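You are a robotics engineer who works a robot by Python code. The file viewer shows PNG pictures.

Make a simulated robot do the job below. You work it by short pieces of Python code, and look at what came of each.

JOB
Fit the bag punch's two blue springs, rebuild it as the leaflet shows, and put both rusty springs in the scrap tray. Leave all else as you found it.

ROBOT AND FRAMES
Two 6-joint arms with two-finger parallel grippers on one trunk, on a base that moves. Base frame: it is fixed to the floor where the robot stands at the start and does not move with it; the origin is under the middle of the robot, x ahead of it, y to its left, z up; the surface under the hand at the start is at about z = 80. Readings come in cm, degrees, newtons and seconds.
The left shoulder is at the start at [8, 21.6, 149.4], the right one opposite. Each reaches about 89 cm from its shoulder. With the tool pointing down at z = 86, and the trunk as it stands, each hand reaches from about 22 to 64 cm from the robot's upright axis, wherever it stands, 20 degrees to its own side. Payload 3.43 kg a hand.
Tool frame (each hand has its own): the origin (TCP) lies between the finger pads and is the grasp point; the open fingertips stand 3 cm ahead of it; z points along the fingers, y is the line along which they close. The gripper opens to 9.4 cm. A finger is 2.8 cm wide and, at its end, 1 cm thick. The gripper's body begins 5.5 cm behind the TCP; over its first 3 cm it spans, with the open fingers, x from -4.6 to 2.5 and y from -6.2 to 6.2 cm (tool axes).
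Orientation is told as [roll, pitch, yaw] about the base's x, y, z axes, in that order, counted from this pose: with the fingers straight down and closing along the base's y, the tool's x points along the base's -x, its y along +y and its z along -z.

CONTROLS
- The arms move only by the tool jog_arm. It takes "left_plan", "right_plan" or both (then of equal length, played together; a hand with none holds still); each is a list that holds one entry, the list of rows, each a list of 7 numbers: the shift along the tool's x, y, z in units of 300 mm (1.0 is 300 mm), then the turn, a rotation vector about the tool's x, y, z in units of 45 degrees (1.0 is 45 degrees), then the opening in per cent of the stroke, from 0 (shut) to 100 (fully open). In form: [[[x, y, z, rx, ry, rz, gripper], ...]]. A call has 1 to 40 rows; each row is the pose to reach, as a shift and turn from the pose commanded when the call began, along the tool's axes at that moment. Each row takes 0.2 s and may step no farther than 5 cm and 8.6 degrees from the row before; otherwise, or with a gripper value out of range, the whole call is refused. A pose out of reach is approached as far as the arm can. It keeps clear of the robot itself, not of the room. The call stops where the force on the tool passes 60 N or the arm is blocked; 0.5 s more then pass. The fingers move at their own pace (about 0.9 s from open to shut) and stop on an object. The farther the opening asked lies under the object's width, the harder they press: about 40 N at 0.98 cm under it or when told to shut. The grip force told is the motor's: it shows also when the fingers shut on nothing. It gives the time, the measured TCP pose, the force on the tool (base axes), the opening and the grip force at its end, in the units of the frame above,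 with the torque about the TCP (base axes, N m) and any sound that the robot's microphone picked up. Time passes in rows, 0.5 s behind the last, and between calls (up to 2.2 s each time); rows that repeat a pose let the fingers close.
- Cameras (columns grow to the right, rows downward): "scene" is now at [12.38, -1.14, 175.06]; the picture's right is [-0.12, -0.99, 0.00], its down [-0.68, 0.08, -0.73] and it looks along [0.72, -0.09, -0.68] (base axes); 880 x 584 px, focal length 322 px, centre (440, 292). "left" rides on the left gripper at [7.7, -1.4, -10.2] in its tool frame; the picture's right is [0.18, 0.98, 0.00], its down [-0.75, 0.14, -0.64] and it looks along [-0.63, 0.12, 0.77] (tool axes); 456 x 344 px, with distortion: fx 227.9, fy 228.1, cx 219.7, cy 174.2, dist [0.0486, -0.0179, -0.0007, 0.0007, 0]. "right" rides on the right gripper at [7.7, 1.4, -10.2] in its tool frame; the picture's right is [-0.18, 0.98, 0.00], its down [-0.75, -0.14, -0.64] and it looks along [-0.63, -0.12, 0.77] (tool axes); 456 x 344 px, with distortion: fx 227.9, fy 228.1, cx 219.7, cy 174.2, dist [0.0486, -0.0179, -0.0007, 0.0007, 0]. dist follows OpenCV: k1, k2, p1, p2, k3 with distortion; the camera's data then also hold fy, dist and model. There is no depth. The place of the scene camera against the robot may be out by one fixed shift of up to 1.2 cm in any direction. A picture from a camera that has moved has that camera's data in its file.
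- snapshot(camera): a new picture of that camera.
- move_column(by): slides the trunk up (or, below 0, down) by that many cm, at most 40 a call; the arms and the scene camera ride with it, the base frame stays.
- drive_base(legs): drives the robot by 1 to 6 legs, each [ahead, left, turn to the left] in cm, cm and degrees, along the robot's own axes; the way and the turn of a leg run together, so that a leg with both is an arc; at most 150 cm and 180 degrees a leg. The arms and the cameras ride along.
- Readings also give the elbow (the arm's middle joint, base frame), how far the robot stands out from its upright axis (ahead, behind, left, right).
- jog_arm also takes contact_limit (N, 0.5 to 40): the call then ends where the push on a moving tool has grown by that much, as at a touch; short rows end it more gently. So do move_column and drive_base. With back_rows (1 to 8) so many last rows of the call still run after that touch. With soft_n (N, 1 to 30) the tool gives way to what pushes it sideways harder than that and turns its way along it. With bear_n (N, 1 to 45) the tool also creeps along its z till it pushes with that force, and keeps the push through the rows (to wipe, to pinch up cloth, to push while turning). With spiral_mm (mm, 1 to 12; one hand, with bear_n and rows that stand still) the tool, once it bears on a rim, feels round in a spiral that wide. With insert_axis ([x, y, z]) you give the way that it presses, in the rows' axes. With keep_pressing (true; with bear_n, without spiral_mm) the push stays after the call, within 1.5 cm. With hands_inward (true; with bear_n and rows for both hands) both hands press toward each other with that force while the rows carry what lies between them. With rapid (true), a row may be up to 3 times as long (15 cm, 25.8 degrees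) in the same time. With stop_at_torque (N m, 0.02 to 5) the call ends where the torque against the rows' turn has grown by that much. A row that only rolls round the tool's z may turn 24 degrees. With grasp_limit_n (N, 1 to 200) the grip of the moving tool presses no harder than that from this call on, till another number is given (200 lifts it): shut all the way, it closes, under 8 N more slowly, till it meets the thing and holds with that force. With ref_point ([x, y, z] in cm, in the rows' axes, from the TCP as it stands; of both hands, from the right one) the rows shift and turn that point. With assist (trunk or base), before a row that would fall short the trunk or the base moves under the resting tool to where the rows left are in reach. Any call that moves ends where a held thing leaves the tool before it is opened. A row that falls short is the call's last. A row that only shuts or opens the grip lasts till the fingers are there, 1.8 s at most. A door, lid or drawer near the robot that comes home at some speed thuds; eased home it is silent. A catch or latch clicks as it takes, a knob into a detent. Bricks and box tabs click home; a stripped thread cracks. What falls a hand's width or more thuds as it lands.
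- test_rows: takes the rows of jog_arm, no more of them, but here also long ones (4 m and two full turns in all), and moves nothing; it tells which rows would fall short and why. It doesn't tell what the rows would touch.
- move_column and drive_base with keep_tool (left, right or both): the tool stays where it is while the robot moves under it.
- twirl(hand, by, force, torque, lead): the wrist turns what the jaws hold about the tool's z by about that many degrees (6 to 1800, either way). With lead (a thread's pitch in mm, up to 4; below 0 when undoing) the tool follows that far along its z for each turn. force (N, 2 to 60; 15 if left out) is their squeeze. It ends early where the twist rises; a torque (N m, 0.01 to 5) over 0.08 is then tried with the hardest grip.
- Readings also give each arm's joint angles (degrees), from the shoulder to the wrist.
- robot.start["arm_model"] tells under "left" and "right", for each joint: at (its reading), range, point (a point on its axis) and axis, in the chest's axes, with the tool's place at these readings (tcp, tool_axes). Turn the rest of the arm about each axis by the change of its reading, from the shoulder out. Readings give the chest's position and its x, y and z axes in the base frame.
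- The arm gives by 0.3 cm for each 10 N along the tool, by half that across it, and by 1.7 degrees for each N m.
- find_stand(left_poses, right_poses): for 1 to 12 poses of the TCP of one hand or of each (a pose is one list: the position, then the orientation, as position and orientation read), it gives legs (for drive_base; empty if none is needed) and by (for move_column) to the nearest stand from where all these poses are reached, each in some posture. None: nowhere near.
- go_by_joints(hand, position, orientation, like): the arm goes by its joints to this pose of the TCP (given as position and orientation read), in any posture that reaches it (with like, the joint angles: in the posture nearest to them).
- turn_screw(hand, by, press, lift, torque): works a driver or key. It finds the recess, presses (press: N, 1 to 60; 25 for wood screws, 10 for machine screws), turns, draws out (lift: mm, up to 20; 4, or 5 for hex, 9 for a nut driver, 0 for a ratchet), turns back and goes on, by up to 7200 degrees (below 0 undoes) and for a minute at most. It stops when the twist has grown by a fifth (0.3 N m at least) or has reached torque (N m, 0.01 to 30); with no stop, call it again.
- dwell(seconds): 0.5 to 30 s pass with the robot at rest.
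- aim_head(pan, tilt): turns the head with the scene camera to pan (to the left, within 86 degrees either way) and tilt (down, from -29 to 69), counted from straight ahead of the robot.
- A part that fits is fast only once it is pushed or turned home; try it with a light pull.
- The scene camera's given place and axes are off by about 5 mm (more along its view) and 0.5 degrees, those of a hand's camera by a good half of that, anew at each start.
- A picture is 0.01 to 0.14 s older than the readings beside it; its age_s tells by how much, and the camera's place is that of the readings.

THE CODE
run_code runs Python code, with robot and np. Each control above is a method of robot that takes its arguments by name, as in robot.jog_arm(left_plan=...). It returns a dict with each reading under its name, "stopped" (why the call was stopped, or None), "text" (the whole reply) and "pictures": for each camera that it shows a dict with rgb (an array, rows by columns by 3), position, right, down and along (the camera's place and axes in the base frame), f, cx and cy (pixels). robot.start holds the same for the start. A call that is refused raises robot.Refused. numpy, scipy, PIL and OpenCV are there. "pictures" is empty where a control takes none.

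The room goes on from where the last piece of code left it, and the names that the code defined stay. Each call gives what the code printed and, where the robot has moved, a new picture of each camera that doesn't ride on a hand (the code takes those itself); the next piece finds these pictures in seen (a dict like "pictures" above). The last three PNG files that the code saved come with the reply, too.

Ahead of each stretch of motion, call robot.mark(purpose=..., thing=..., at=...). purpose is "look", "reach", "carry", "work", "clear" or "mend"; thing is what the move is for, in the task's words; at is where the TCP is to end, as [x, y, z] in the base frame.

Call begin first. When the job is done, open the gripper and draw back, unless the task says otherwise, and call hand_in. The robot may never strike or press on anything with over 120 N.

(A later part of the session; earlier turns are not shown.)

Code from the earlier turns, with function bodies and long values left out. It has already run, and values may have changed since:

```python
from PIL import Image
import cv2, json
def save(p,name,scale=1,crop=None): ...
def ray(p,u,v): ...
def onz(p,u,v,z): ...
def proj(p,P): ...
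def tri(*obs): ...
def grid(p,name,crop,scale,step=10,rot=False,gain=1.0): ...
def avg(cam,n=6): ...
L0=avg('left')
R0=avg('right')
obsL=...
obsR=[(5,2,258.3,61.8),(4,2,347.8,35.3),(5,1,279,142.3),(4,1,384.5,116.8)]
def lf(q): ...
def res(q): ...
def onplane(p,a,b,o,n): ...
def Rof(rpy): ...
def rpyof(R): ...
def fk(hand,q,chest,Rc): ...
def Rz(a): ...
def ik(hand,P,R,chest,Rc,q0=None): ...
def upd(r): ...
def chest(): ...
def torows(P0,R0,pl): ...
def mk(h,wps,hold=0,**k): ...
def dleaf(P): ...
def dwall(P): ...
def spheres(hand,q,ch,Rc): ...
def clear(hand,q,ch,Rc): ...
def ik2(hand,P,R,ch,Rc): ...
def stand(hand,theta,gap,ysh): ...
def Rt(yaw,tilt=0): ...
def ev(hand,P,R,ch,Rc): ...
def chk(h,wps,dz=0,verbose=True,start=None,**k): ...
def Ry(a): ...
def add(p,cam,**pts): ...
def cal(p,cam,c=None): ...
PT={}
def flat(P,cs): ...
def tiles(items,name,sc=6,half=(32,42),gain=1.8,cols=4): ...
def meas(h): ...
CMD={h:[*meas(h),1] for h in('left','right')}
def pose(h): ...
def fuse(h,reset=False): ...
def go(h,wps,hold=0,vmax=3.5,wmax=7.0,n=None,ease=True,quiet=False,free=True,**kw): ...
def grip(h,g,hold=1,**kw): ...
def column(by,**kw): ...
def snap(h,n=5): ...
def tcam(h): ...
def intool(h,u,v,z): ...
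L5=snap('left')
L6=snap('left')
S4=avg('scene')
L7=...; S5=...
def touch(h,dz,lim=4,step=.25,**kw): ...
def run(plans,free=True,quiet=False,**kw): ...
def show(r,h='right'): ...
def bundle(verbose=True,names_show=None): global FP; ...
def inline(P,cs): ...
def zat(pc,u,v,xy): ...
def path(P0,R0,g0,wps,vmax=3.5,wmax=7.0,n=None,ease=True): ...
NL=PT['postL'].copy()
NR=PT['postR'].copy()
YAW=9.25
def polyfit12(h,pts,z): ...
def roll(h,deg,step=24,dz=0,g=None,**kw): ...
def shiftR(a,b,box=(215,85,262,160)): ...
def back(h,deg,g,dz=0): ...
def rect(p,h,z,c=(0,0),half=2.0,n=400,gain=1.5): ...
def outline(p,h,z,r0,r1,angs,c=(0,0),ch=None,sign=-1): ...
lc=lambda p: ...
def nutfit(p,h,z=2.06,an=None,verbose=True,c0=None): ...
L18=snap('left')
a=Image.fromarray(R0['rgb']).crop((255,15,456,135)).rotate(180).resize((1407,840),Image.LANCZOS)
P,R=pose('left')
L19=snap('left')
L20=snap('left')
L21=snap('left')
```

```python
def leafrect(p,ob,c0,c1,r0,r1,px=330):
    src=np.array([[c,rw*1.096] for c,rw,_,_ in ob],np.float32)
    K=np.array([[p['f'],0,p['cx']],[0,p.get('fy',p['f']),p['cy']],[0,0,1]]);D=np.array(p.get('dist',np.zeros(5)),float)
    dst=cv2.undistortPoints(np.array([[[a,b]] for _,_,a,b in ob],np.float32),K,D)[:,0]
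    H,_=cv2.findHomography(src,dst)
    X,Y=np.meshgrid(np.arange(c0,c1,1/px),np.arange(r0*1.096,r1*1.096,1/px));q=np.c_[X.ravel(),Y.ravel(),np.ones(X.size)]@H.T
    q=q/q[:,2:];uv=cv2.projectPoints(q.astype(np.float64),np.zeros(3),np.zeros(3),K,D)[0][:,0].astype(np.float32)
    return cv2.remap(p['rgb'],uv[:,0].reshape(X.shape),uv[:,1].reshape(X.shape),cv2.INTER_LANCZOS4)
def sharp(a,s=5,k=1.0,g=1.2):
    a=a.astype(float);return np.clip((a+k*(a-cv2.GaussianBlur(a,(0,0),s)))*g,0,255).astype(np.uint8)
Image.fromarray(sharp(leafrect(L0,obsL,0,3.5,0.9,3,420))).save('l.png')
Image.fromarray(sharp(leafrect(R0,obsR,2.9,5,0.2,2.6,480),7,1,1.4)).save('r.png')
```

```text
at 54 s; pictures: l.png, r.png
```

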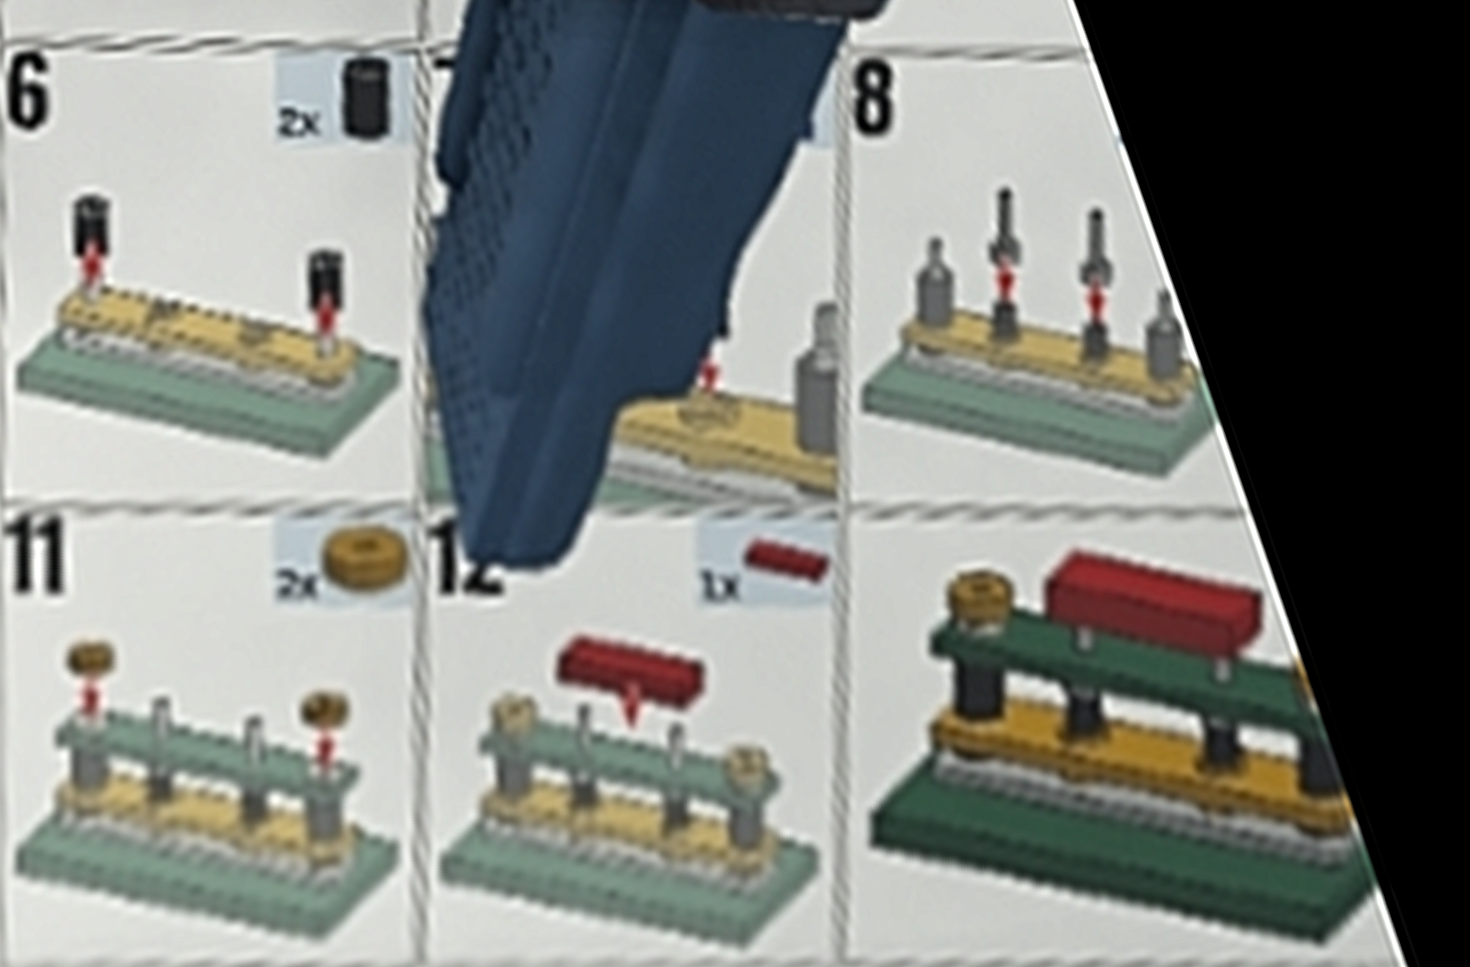

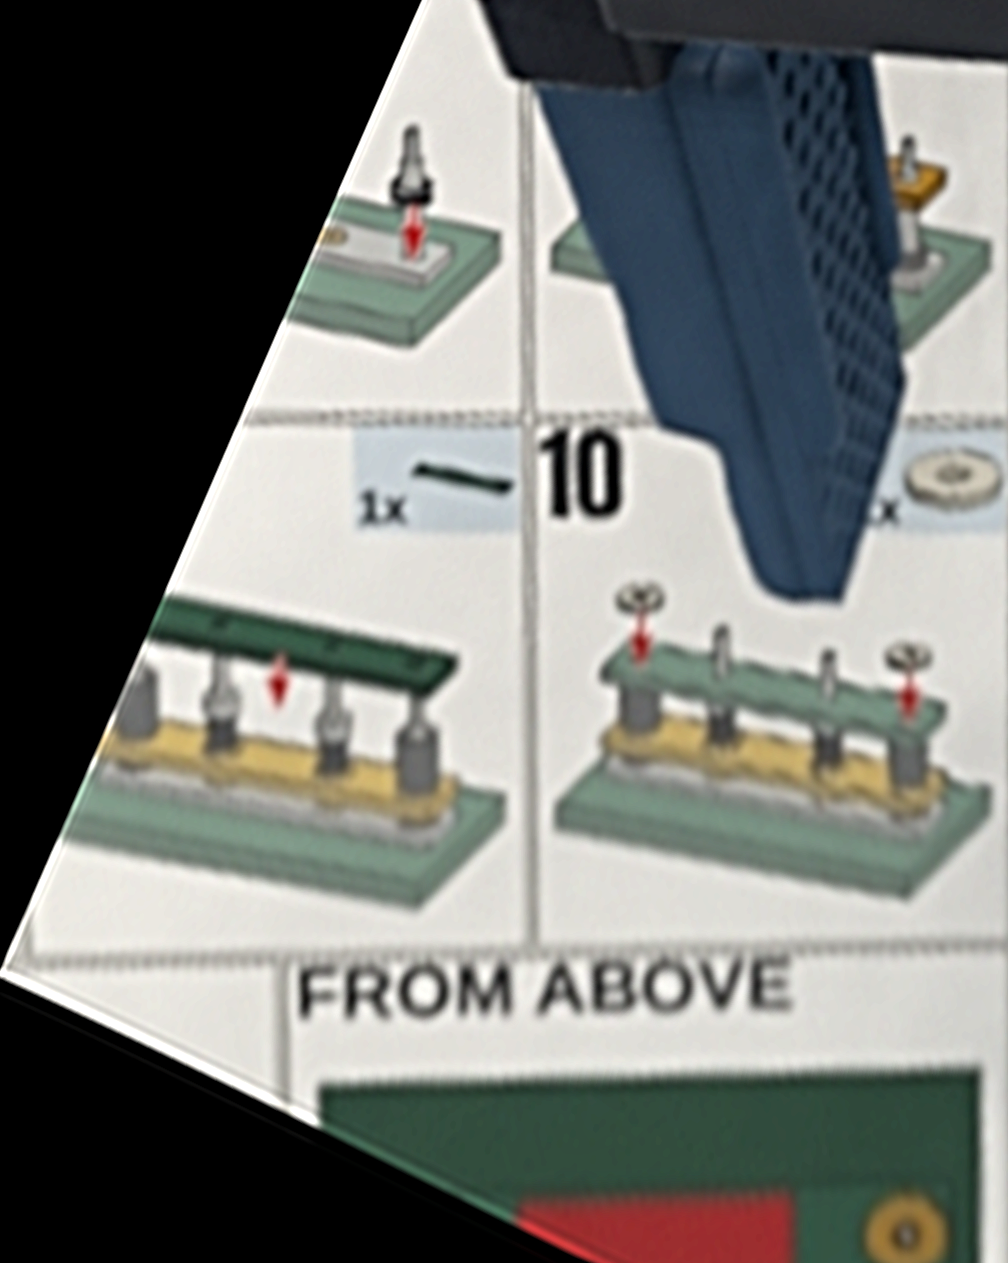

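```python
CMD['left'][1]=Rt(-61.6);CMD['left'][0]=np.array([86.13,1.27,92.68])
rows=[[0,0,-min(.25,.08*(i+1))/30,0,0,-2.5*(i+1)/45,0.] for i in range(7)];rows+=[rows[-1]]*2
r=run({'left':rows},free=False)
L22=snap('left')
Image.fromarray(np.hstack([rect(p,'left',1.85,half=2.4,n=640,gain=1.7) for p in(L21,L22)])).save('l.png')
```

```text
l t 55.5 ok | pos [86.14, 1.3, 92.75] ori [0.0, 0.1, -45.0] F [-0.7, 0.1, -3.9] T [0.13, -0.08, -0.4] w 2.85 ff 40.1 elbow 48.0 J7 -40.5
    dev [ 0.01  0.03 -0.18] 0.9 cmd [86.13  1.27 92.93]
at 56 s; pictures: scene, l.png
```

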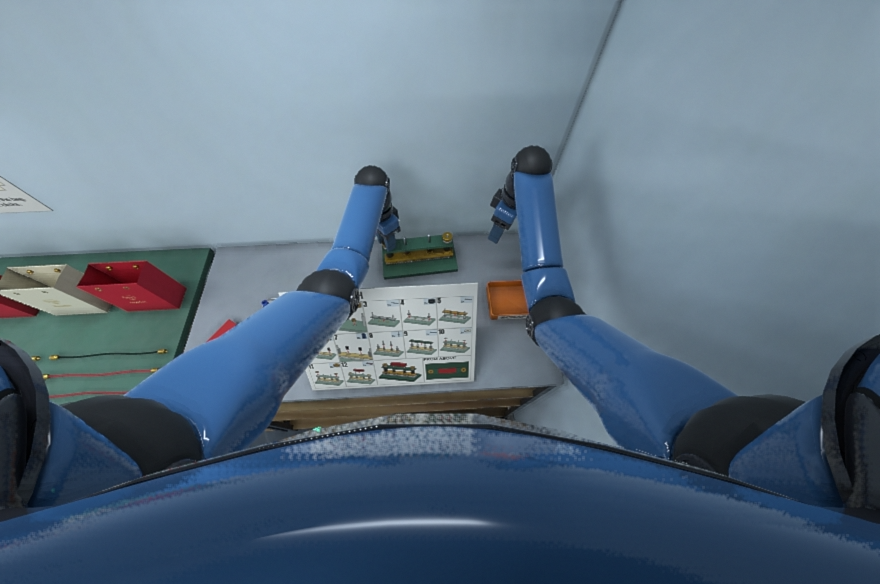

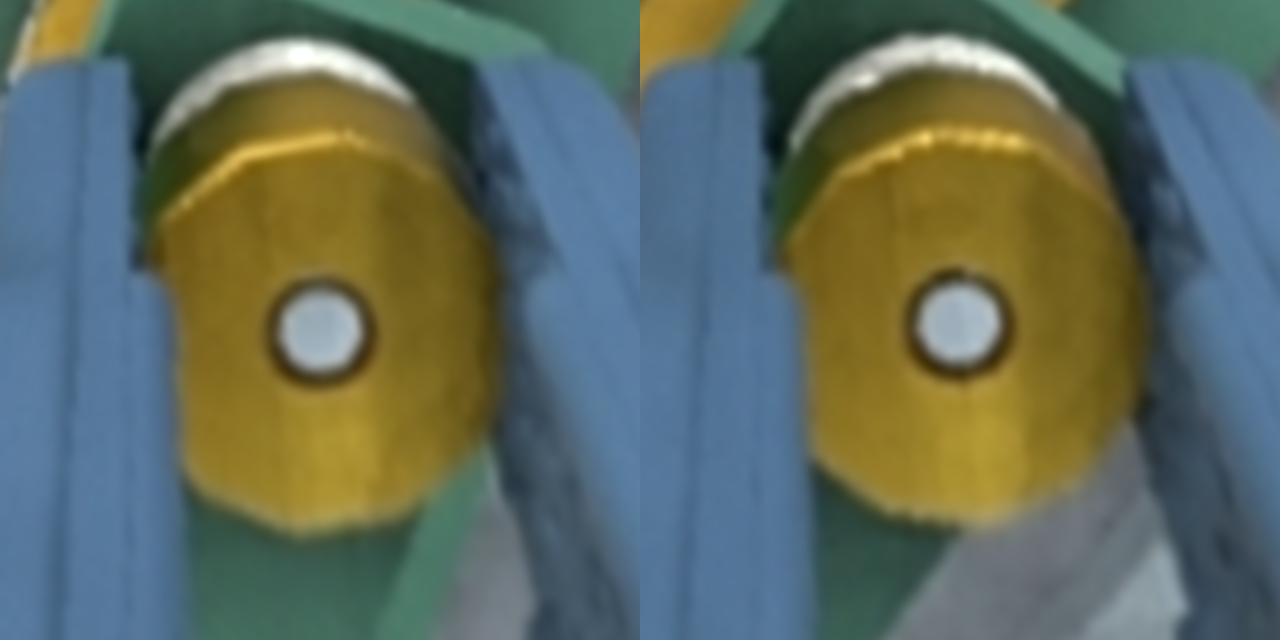

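```python
rows=[[0,0,.25/30,0,0,a/45,0.] for a in(12,32,52,61)]
r=run({'left':rows+[rows[-1]]*2},free=False)
L23=snap('left')
Image.fromarray(np.hstack([rect(p,'left',1.85,half=2.4,n=640,gain=1.7) for p in(L22,L23)])).save('l.png')
```

```text
Traceback (most recent call last):
  File "code53", line 3, in <module>
    r=run({'left':rows+[rows[-1]]*2},free=False)
  File "code32", line 3, in run
    r=upd(robot.jog_arm(**{h+'_plan':[rows] for h,rows in plans.items()},**kw))
          ~~~~~~~~~~~~~^^^^^^^^^^^^^^^^^^^^^^^^^^^^^^^^^^^^^^^^^^^^^^^^^^^^^^^
Refused: row 1 steps farther than a row can; nothing moved
at 56 s; pictures: scene
```

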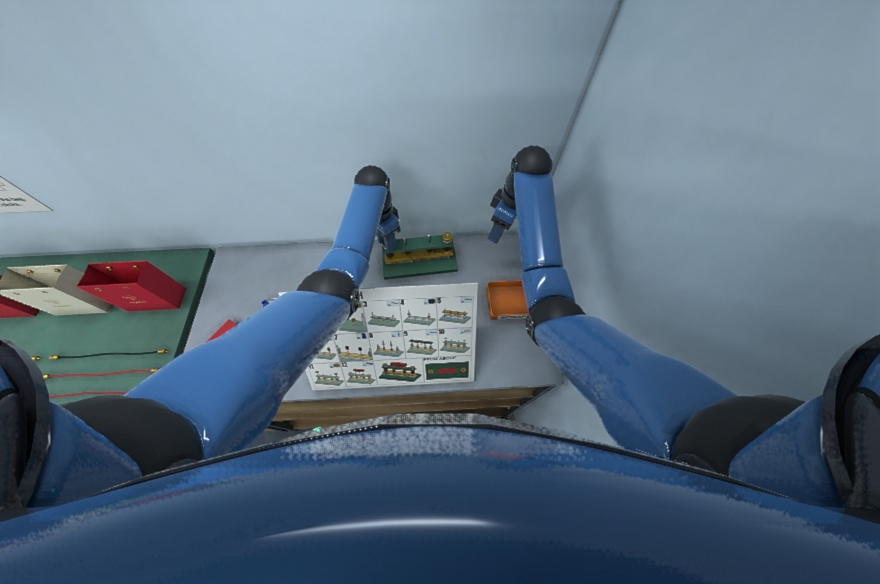

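```python
rows=[[0,0,.25/30,0,0,a/45,0.] for a in(8,28,48,58)]
r=run({'left':rows+[rows[-1]]*2},free=False)
L23=snap('left')
Image.fromarray(np.hstack([rect(p,'left',1.85,half=2.4,n=640,gain=1.7) for p in(L22,L23)])).save('l.png')
```

```text
l t 56.8 ok | pos [86.15, 1.25, 92.77] ori [0.2, -0.2, -102.2] F [2.5, -0.4, 1.8] T [-0.01, -0.05, -0.04] w 2.7 ff 39.8 elbow 48.3 J7 -97.6
    dev [ 0.02 -0.02  0.09] 0.3 cmd [86.13  1.27 92.68]
at 57 s; pictures: scene, l.png
```

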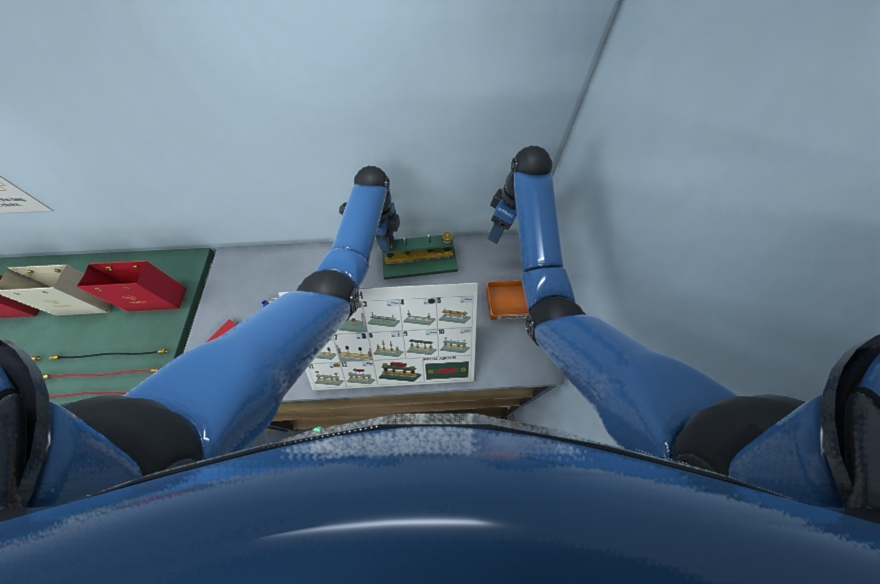

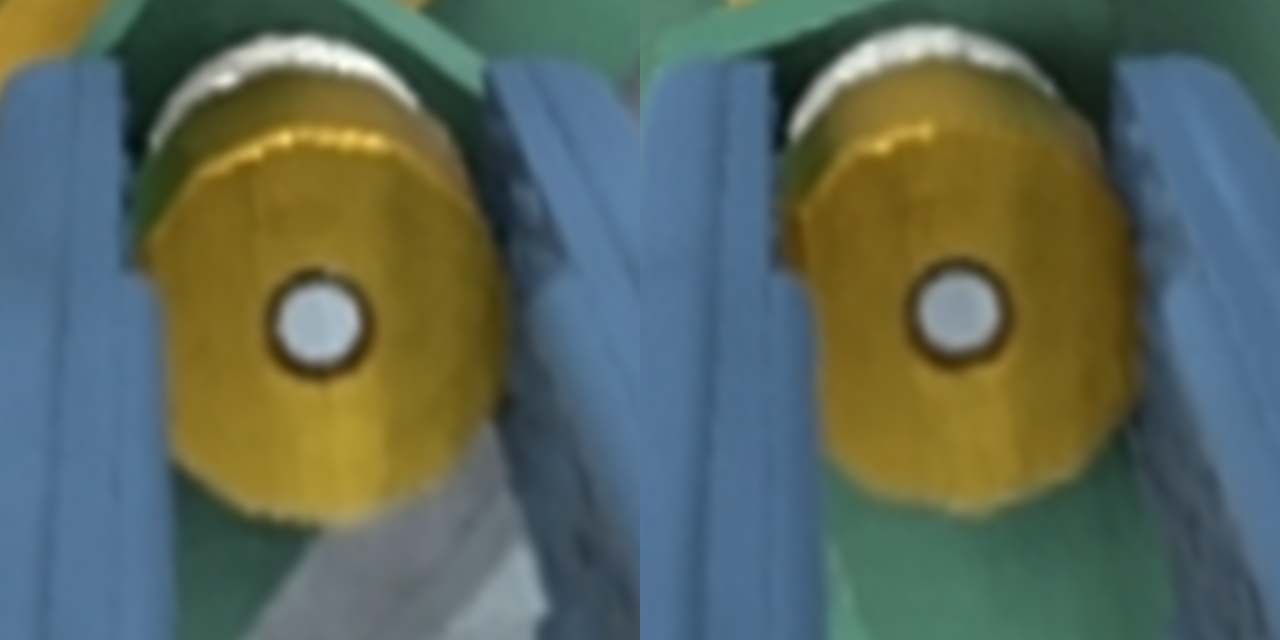

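```python
rows=[[0,0,-z/30,0,0,a/45,0.] for a,z in((3,.12),(6,.25),(8,.35))]
r=run({'left':rows+[rows[-1]]*2},free=False)
L24=snap('left')
Image.fromarray(np.hstack([rect(p,'left',1.85,half=2.4,n=640,gain=1.7) for p in(L23,L24)])).save('l.png')
```

```text
l t 57.9 ok | pos [86.18, 1.32, 92.78] ori [0.1, -0.3, -108.6] F [4.5, -0.3, -4.6] T [0.06, 0.05, 0.69] w 2.74 ff 39.9 elbow 48.6 J7 -104.3
    dev [ 0.05  0.05 -0.25] 1.5 cmd [86.13  1.27 93.03]
at 58 s; pictures: scene, l.png
```

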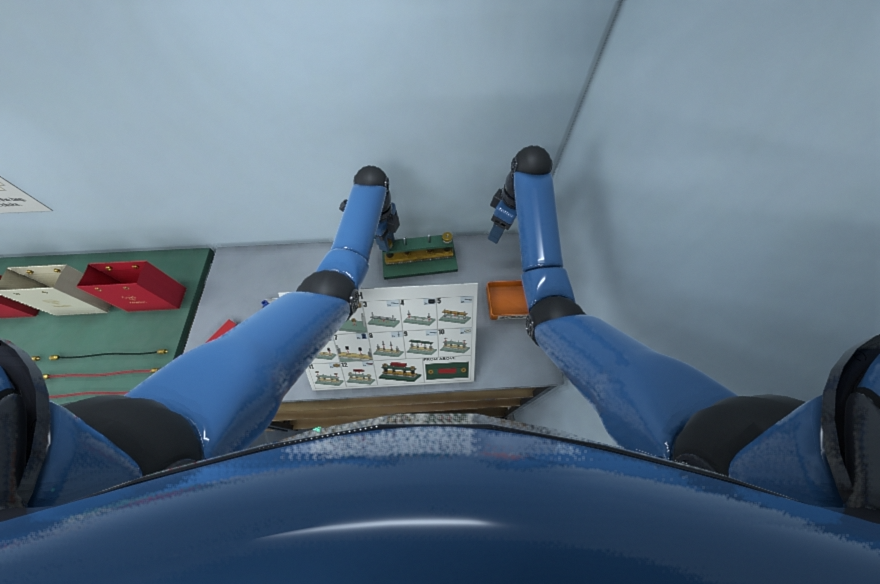

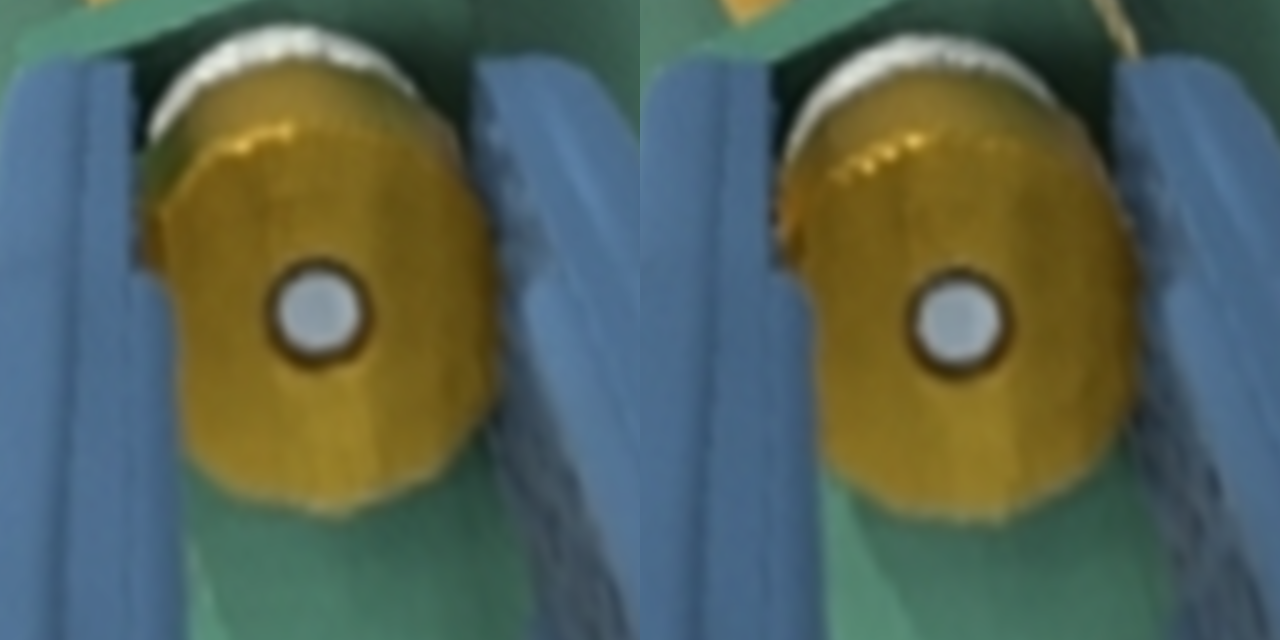

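```python
rows=[[0,0,-.035*i/30,0,0,-6*(i+1)/45,0.] for i in range(7)]
r=run({'left':rows+[rows[-1]]*2},free=False)
L25=snap('left')
Image.fromarray(np.hstack([rect(p,'left',1.85,half=2.4,n=640,gain=1.7) for p in(L24,L25)])).save('l.png')
```

```text
l t 59.8 ok | pos [86.1, 1.23, 92.98] ori [0.0, -0.1, -67.8] F [-0.3, -0.3, -6.0] T [0.01, 0.06, 0.03] w 2.78 ff 39.9 elbow 49.2 J7 -63.3
    dev [-0.03 -0.04 -0.26] 0.3 cmd [86.13  1.27 93.24]
at 60 s; pictures: scene, l.png
```

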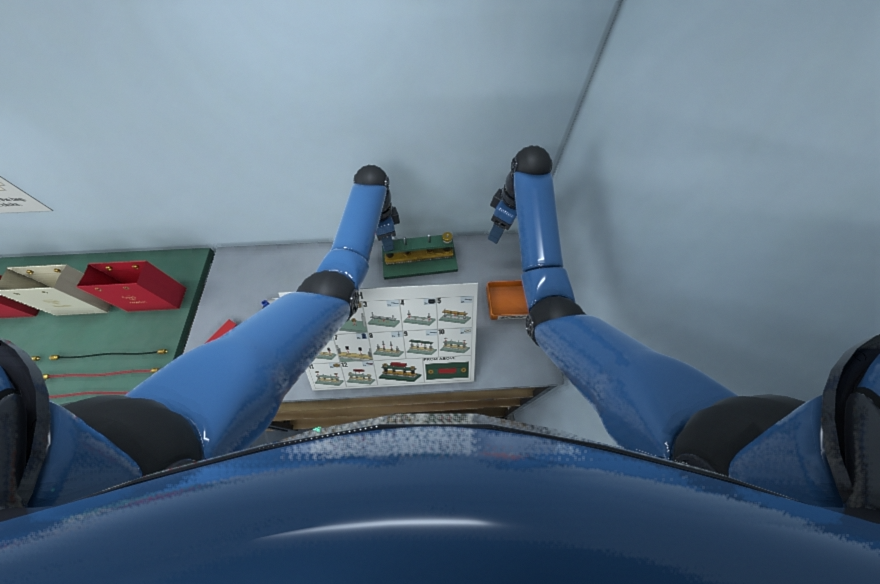

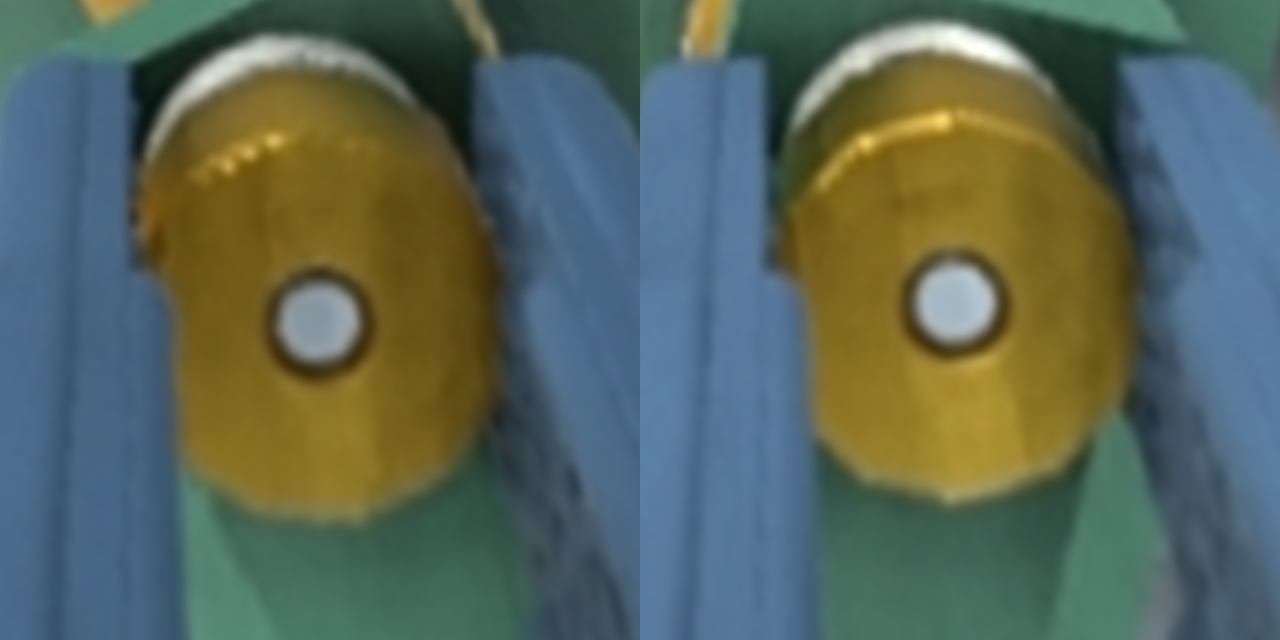

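```python
robot.mark(purpose='reach',thing='right brass nut',at=[NR[0],NR[1],92.8])
r=run({'left':[[0,0,.25/30,0,0,0,0.],[0,0,.25/30,0,0,0,46.]]},free=False,quiet=True)
wl=[([86.1,1.3,97],None,None),([86,4,107],None,None)];wr=[([NR[0],NR[1],101],Rt(YAW),50)]
chk('left',wl,n=9,dz=0);chk('right',wr,n=9)
r=run({'left':mk('left',wl,n=9),'right':mk('right',wr,n=9)})
print([ev('left',(86,4,103),Rt(-68),np.r_[chest()[0][:2],139],chest()[1]),ev('right',(NR[0],NR[1],92.3),Rt(9),np.r_[chest()[0][:2],139],chest()[1]),ev('right',(NR[0],NR[1],92.1),Rt(9),np.r_[chest()[0][:2],138],chest()[1])])
r=column(-4.5)
R26=snap('right');L26=snap('left');grid(R26,'r.png',(100,20,456,220),4,20,gain=1.4);grid(L26,'l.png',(100,0,340,220),4,20,gain=1.3)
```

```text
left rows 9 maxerr 0.00 leaf 3.4@0 wall 3.1 elbow 51..71 J6min -112 J7 -66..-63 end leaf 7.5
right rows 9 maxerr 0.00 leaf 7.1@4 wall 4.0 elbow 40..75 J6min -103 J7 -48..10 end leaf 10.1
l t 62.7 ok | pos [85.88, 4.03, 106.88] ori [0.0, -0.2, -67.7] F [0.3, 0.6, -0.6] T [0.0, -0.02, 0.0] w 4.25 ff 0.0 elbow 71.3 J7 -66.0
    dev [-0.12  0.03 -0.12] 0.4 cmd [ 85.97   4.01 106.97]
r t 62.7 ok | pos [88.94, -16.03, 100.89] ori [-0.2, -0.1, 9.2] F [-0.2, 0.0, 0.7] T [-0.02, 0.01, 0.04] w 4.72 ff 0.1 elbow 40.1 J7 10.6
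    dev [-0.01  0.04 -0.11] 0.2 cmd [ 88.95 -16.05 100.94]
[' 3.5/ 71', ' 6.2/ 25', ' 5.1/ 29']
left dev [-0.16 -0.2   0.01]
right dev [-0.18 -0.07  0.01]
column None [21.04, -16.16, 138.68]
at 64 s; pictures: scene, r.png, l.png
```

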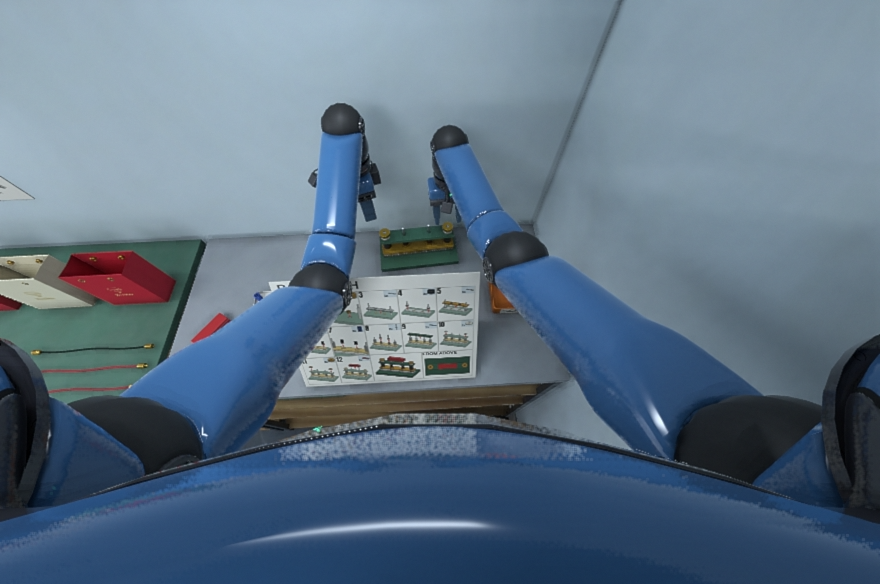

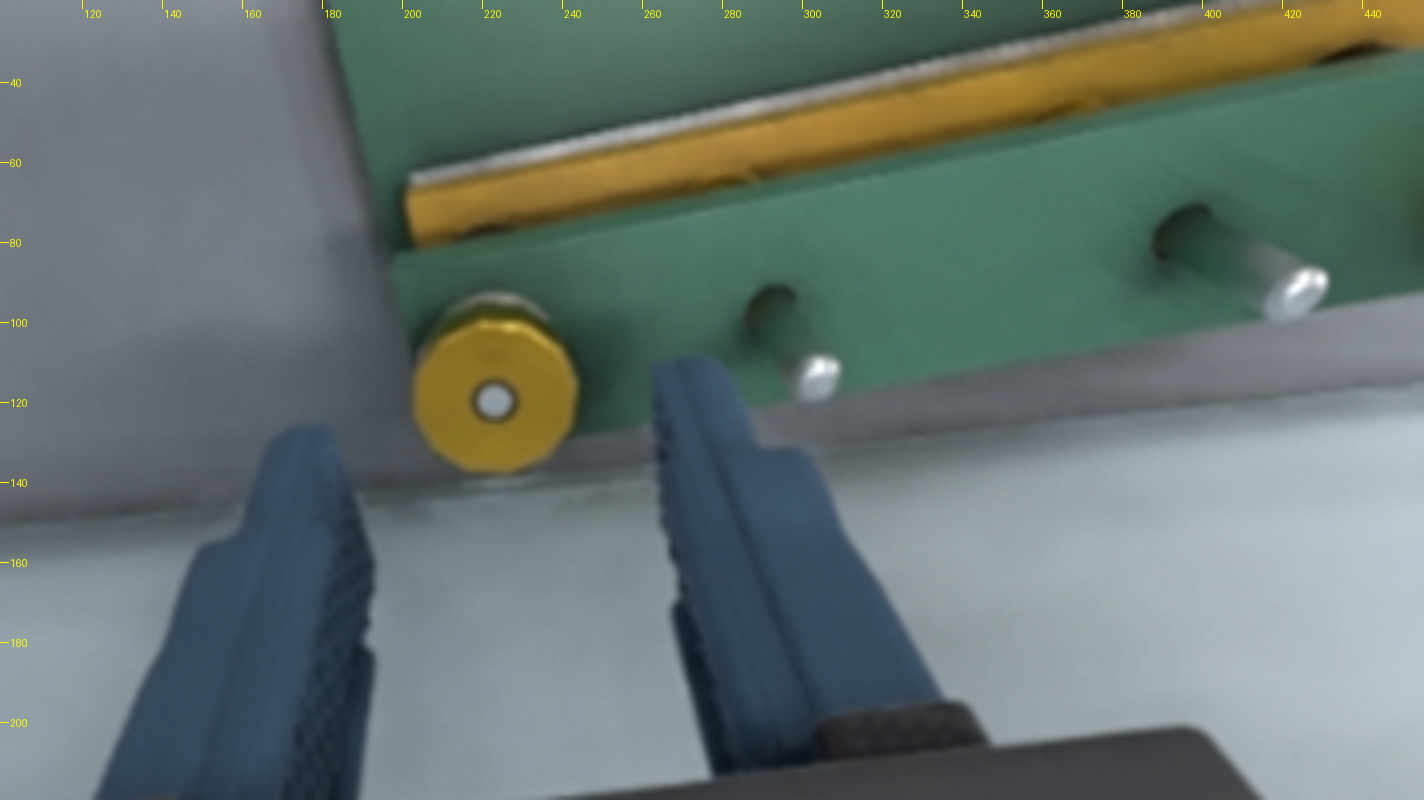

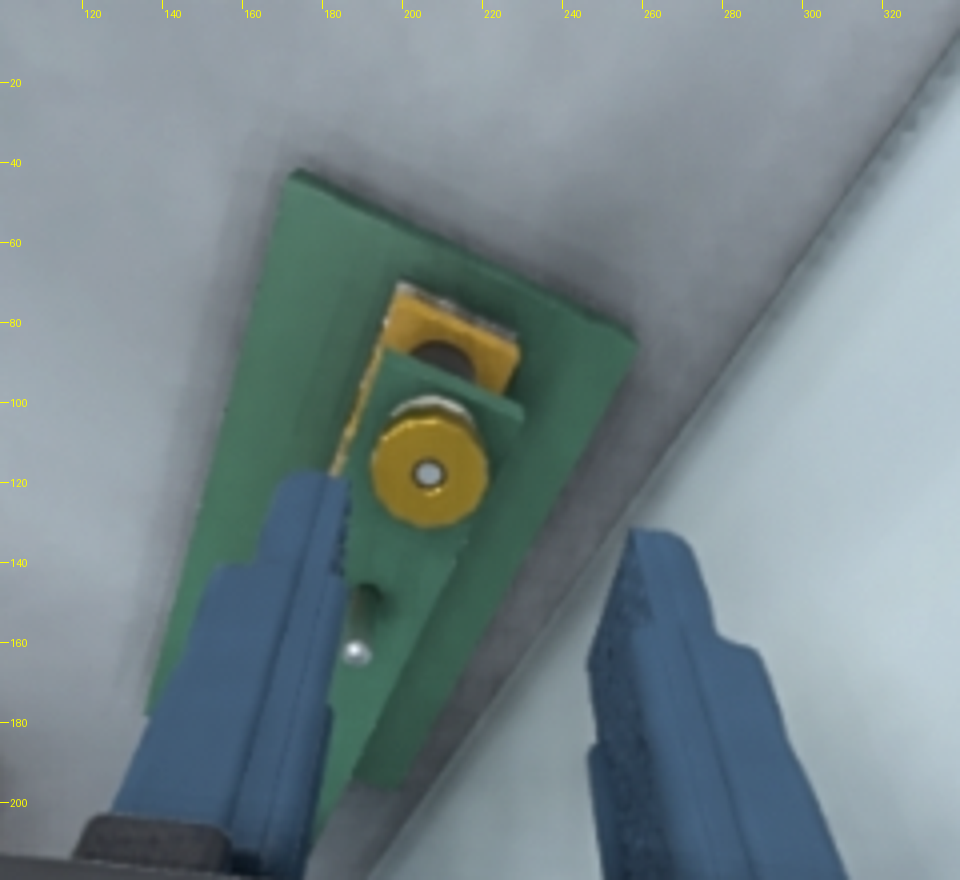

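```python
add(R26,'right',postR=(223,119.6),pinB=(303.4,113.8),pinA=(423.5,93))
add(L26,'left',postL=(206.6,117.7),pinA=(188.3,162.3),bFL=(171,45))
bundle(names_show=['postL','postR','pinA','pinB'])
NL=PT['postL'].copy();NR=PT['postR'].copy()
P,R=pose('right');t=intool('right',223,119.6,P[2]-NR[2]);print('nut in tool',t,P+R@t)
tg=(P+R@t+NR)/2
r=go('right',[([tg[0],tg[1],92.7],Rt(-5.75),44)],n=5)
R27=snap('right');nutfit(R27,'right',92.7-NR[2])
Image.fromarray(rect(R27,'right',92.7-NR[2],half=2.4,n=640,gain=1.7)).save('r.png')
```

```text
{'scene': array([ 0.14,  0.59, -0.33, -0.18,  0.16,  0.02]), 'left': array([ 0.01, -0.48,  0.12, -0.13,  0.06, -0.1 ]), 'right': array([-0.31, -0.06,  0.7 ,  0.33, -0.02,  0.1 ])} [1.37 0.04 2.97] finger res max 0.8
pinA [86.99 -3.99 91.96] [('l', 0.1, -0.1), ('s', 0.3, -0.2), ('l', 0.1, 0.3), ('r', -0.0, -0.2), ('l', 0.3, 0.1)]
pinB [ 88.1  -10.88  91.97] [('l', 0.0, -0.0), ('s', 0.4, 0.3), ('r', -0.0, 0.1)]
postL [86.16  1.2  90.82] [('r', -0.1, 0.1), ('s', -0.1, 0.1), ('r', -0.1, 0.2), ('s', -0.1, -0.1), ('l', -0.0, 0.1), ('s', -0.3, -0.1), ('l', -0.1, -0.1), ('l', -0.1, 0.0)]
postR [ 88.94 -16.12  90.83] [('l', 0.2, 0.1), ('r', -0.0, -0.3), ('s', 0.1, 0.3), ('r', 0.3, -0.2), ('s', 0.1, -0.2), ('l', -0.1, 0.1), ('r', -0.0, -0.2), ('s', -0.2, 0.2), ('l', 0.1, 0.0), ('r', 0.2, 0.2)]
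nut in tool [-0.04 -0.11  5.62] [ 88.95 -16.18  90.83]
r t 65.3 ok | pos [89.05, -16.23, 92.78] ori [0.2, 0.3, -5.6] F [0.0, 0.3, 0.3] T [0.02, 0.03, -0.03] w 4.13 ff 0.1 elbow 26.5 J7 25.2
    dev [ 0.1  -0.08  0.08] 0.4 cmd [ 88.97 -16.17  92.72]
post [0.098, -0.001] phase 14.0 apothem,rel c [1.445, 0.066, -0.009] cost 0.0019
at 65 s; pictures: scene, r.png
```

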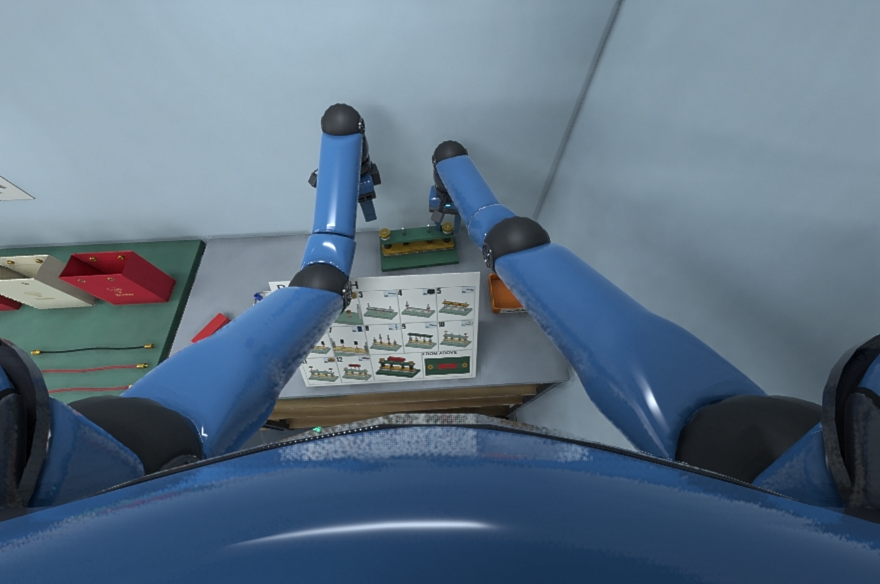

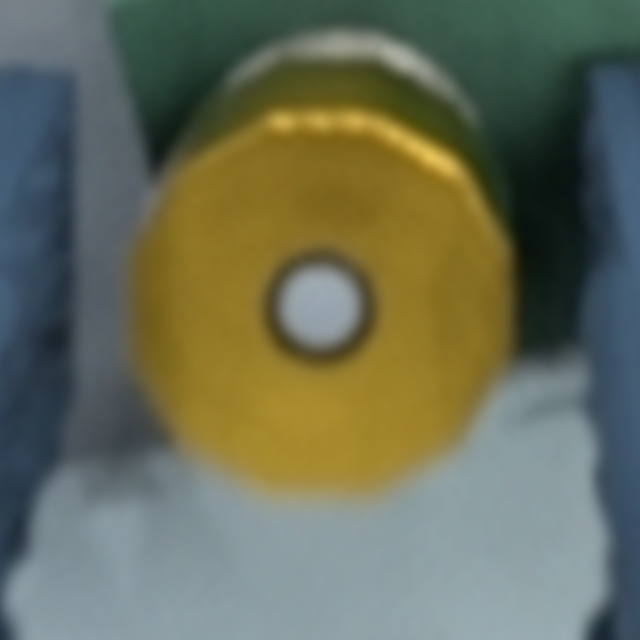

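```python
robot.mark(purpose='work',thing='right brass nut, take off',at=[NR[0],NR[1],95.5])
r=grip('right',0,hold=0);R28=snap('right');NUTR_G=pose('right')
r=touch('right',2.4,20,.2,free=False)
R29=snap('right')
tiles([(R28,(222,135)),(R29,(222,135))],'r.png',sc=6,half=(55,55),gain=1.5,cols=2)
```

```text
r t 66.0 ok | pos [89.26, -16.1, 92.81] ori [0.2, 0.3, -5.7] F [0.4, 0.2, -0.9] T [-0.1, -0.06, -0.05] w 2.82 ff 40.1 elbow 26.0 J7 25.3
    dev [0.29 0.07 0.09] 0.3 cmd [ 88.97 -16.17  92.72]
r t 67.9 STOP | pos [89.23, -16.1, 92.85] ori [0.1, 0.1, -6.0] F [2.7, 0.3, -2.3] T [0.03, -0.12, -0.2] w 2.81 ff 40.3 elbow 29.2 J7 25.7
   >> ["stopped in row 7 (right hand): the force on the tool changed by as much as was asked; the commanded pose now lies on the row's line, as far along as the tool got"]
    dev [0.26 0.07 0.  ] 0.3 cmd [ 88.97 -16.17  92.85]
at 68 s; pictures: scene, r.png
```

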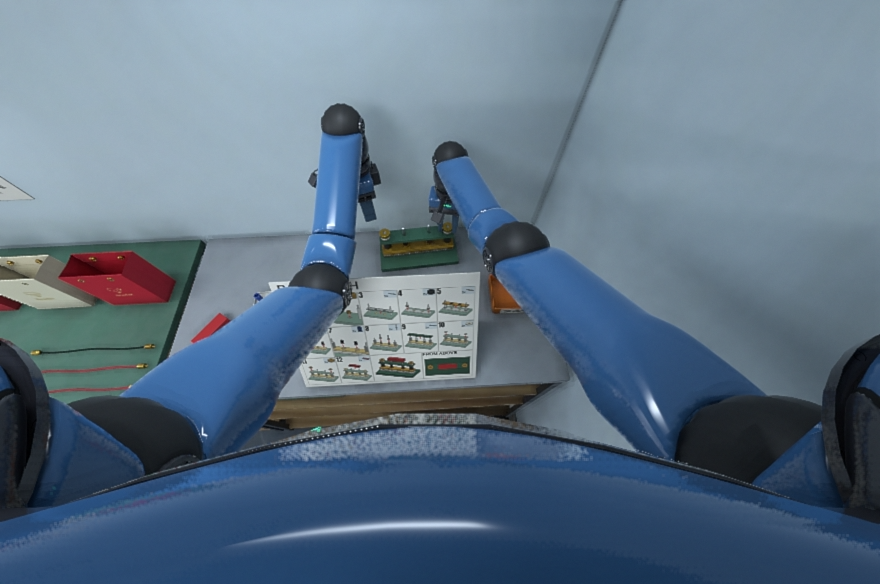

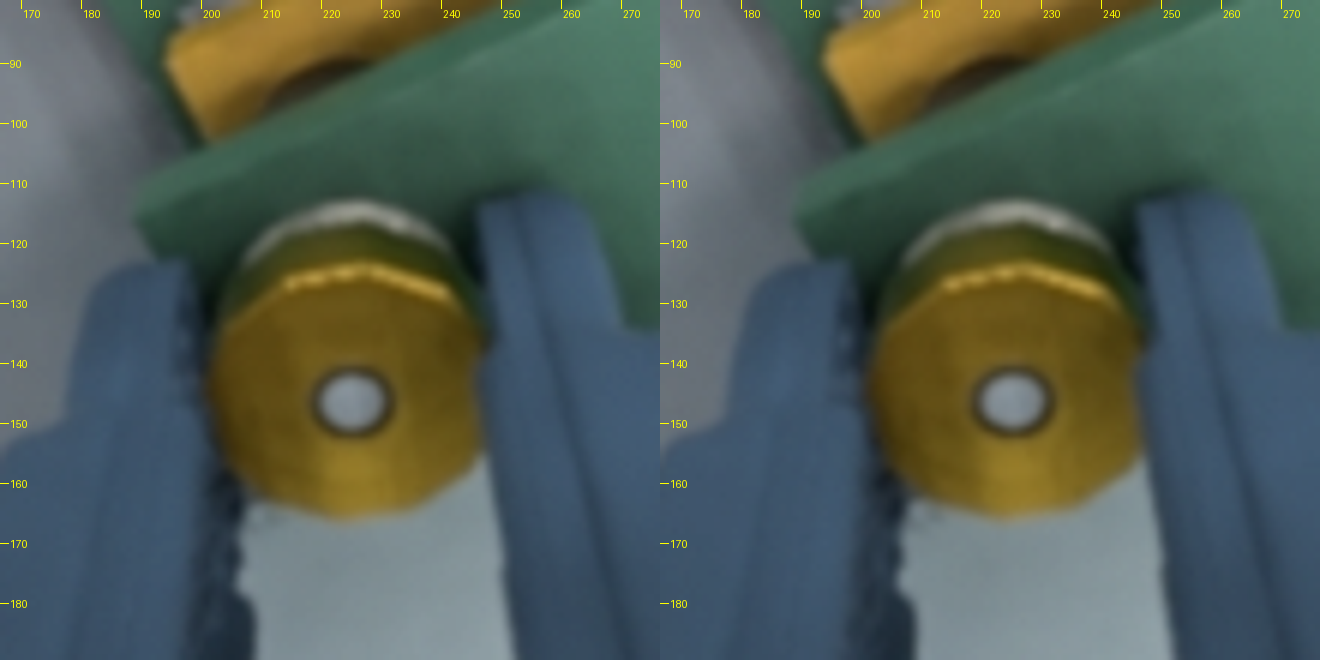

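```python
CMD['right'][0]=np.array([89.1,-16.14,92.85])
def probe(h,deg,dz=0,n=2):
    rows=[[0,0,-dz*(i+1)/n/30,0,0,-deg*(i+1)/n/45,0.] for i in range(n)]
    r=run({h:rows+[rows[-1]]*2},free=False);p=snap(h);nutfit(p,h,pose(h)[0][2]-90.83-.25);return p,r
R30,r=probe('right',3,.25)
Image.fromarray(np.hstack([rect(p,'right',1.9,half=2.4,n=640,gain=1.7) for p in(R29,R30)])).save('r.png')
```

```text
r t 68.9 ok | pos [89.23, -16.1, 92.85] ori [0.2, 0.1, -3.2] F [1.9, 1.4, -9.0] T [0.05, -0.09, -0.26] w 2.77 ff 39.7 elbow 29.6 J7 22.7
    dev [ 0.13  0.04 -0.25] 0.5 cmd [ 89.1  -16.14  93.1 ]
post [-0.027, -0.003] phase 14.0 apothem,rel c [1.445, 0.053, -0.001] cost 0.0022
at 69 s; pictures: scene, r.png
```

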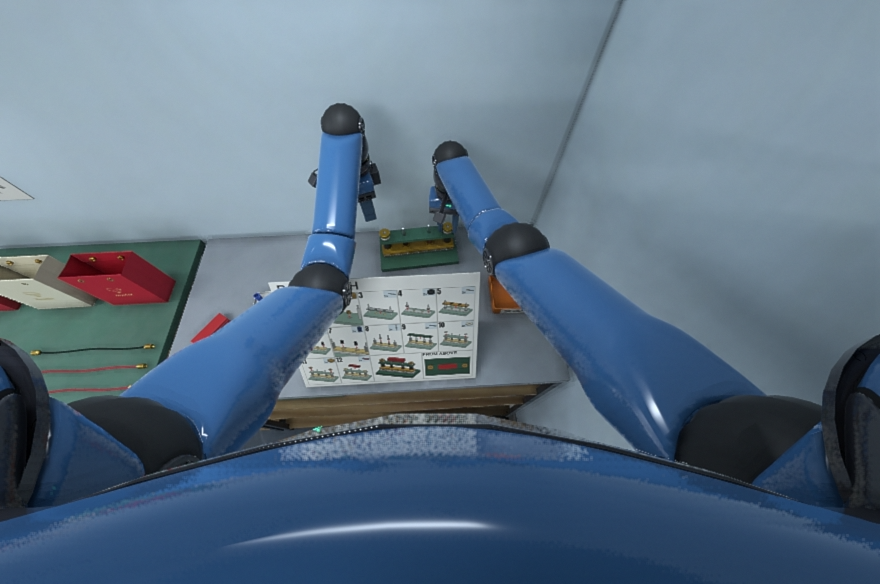

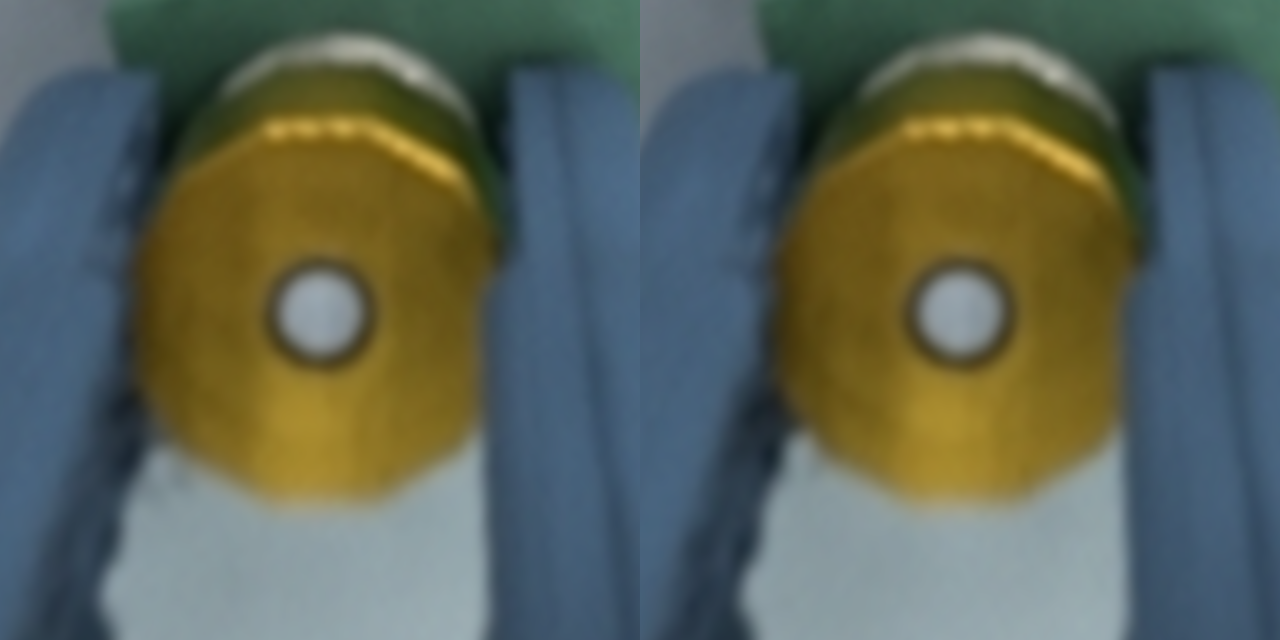

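```python
R31,r=probe('right',7,0,n=3)
if abs(r['right_torque'][2])<.4: R32,r=probe('right',12,0,n=3)
else: R32=R31
Image.fromarray(np.hstack([rect(p,'right',1.9,half=2.4,n=640,gain=1.7) for p in(R31,R32)])).save('r.png')
```

```text
r t 70.0 ok | pos [89.24, -16.09, 92.85] ori [0.3, 0.0, 3.9] F [3.2, 1.4, -8.9] T [0.06, -0.14, -0.21] w 2.77 ff 40.3 elbow 29.4 J7 15.6
    dev [ 0.14  0.05 -0.25] 0.5 cmd [ 89.1  -16.14  93.1 ]
post [-0.025, -0.006] phase 12.5 apothem,rel c [1.445, 0.051, 0.01] cost 0.0022
r t 71.1 ok | pos [89.23, -16.07, 92.86] ori [0.2, 0.0, 15.9] F [4.7, 1.4, -10.3] T [-0.03, -0.06, -0.17] w 2.77 ff 40.2 elbow 30.0 J7 3.6
    dev [ 0.13  0.07 -0.24] 0.4 cmd [ 89.1  -16.14  93.1 ]
post [-0.023, -0.004] phase 14.0 apothem,rel c [1.445, 0.052, 0.005] cost 0.0017
at 71 s; pictures: scene, r.png
```

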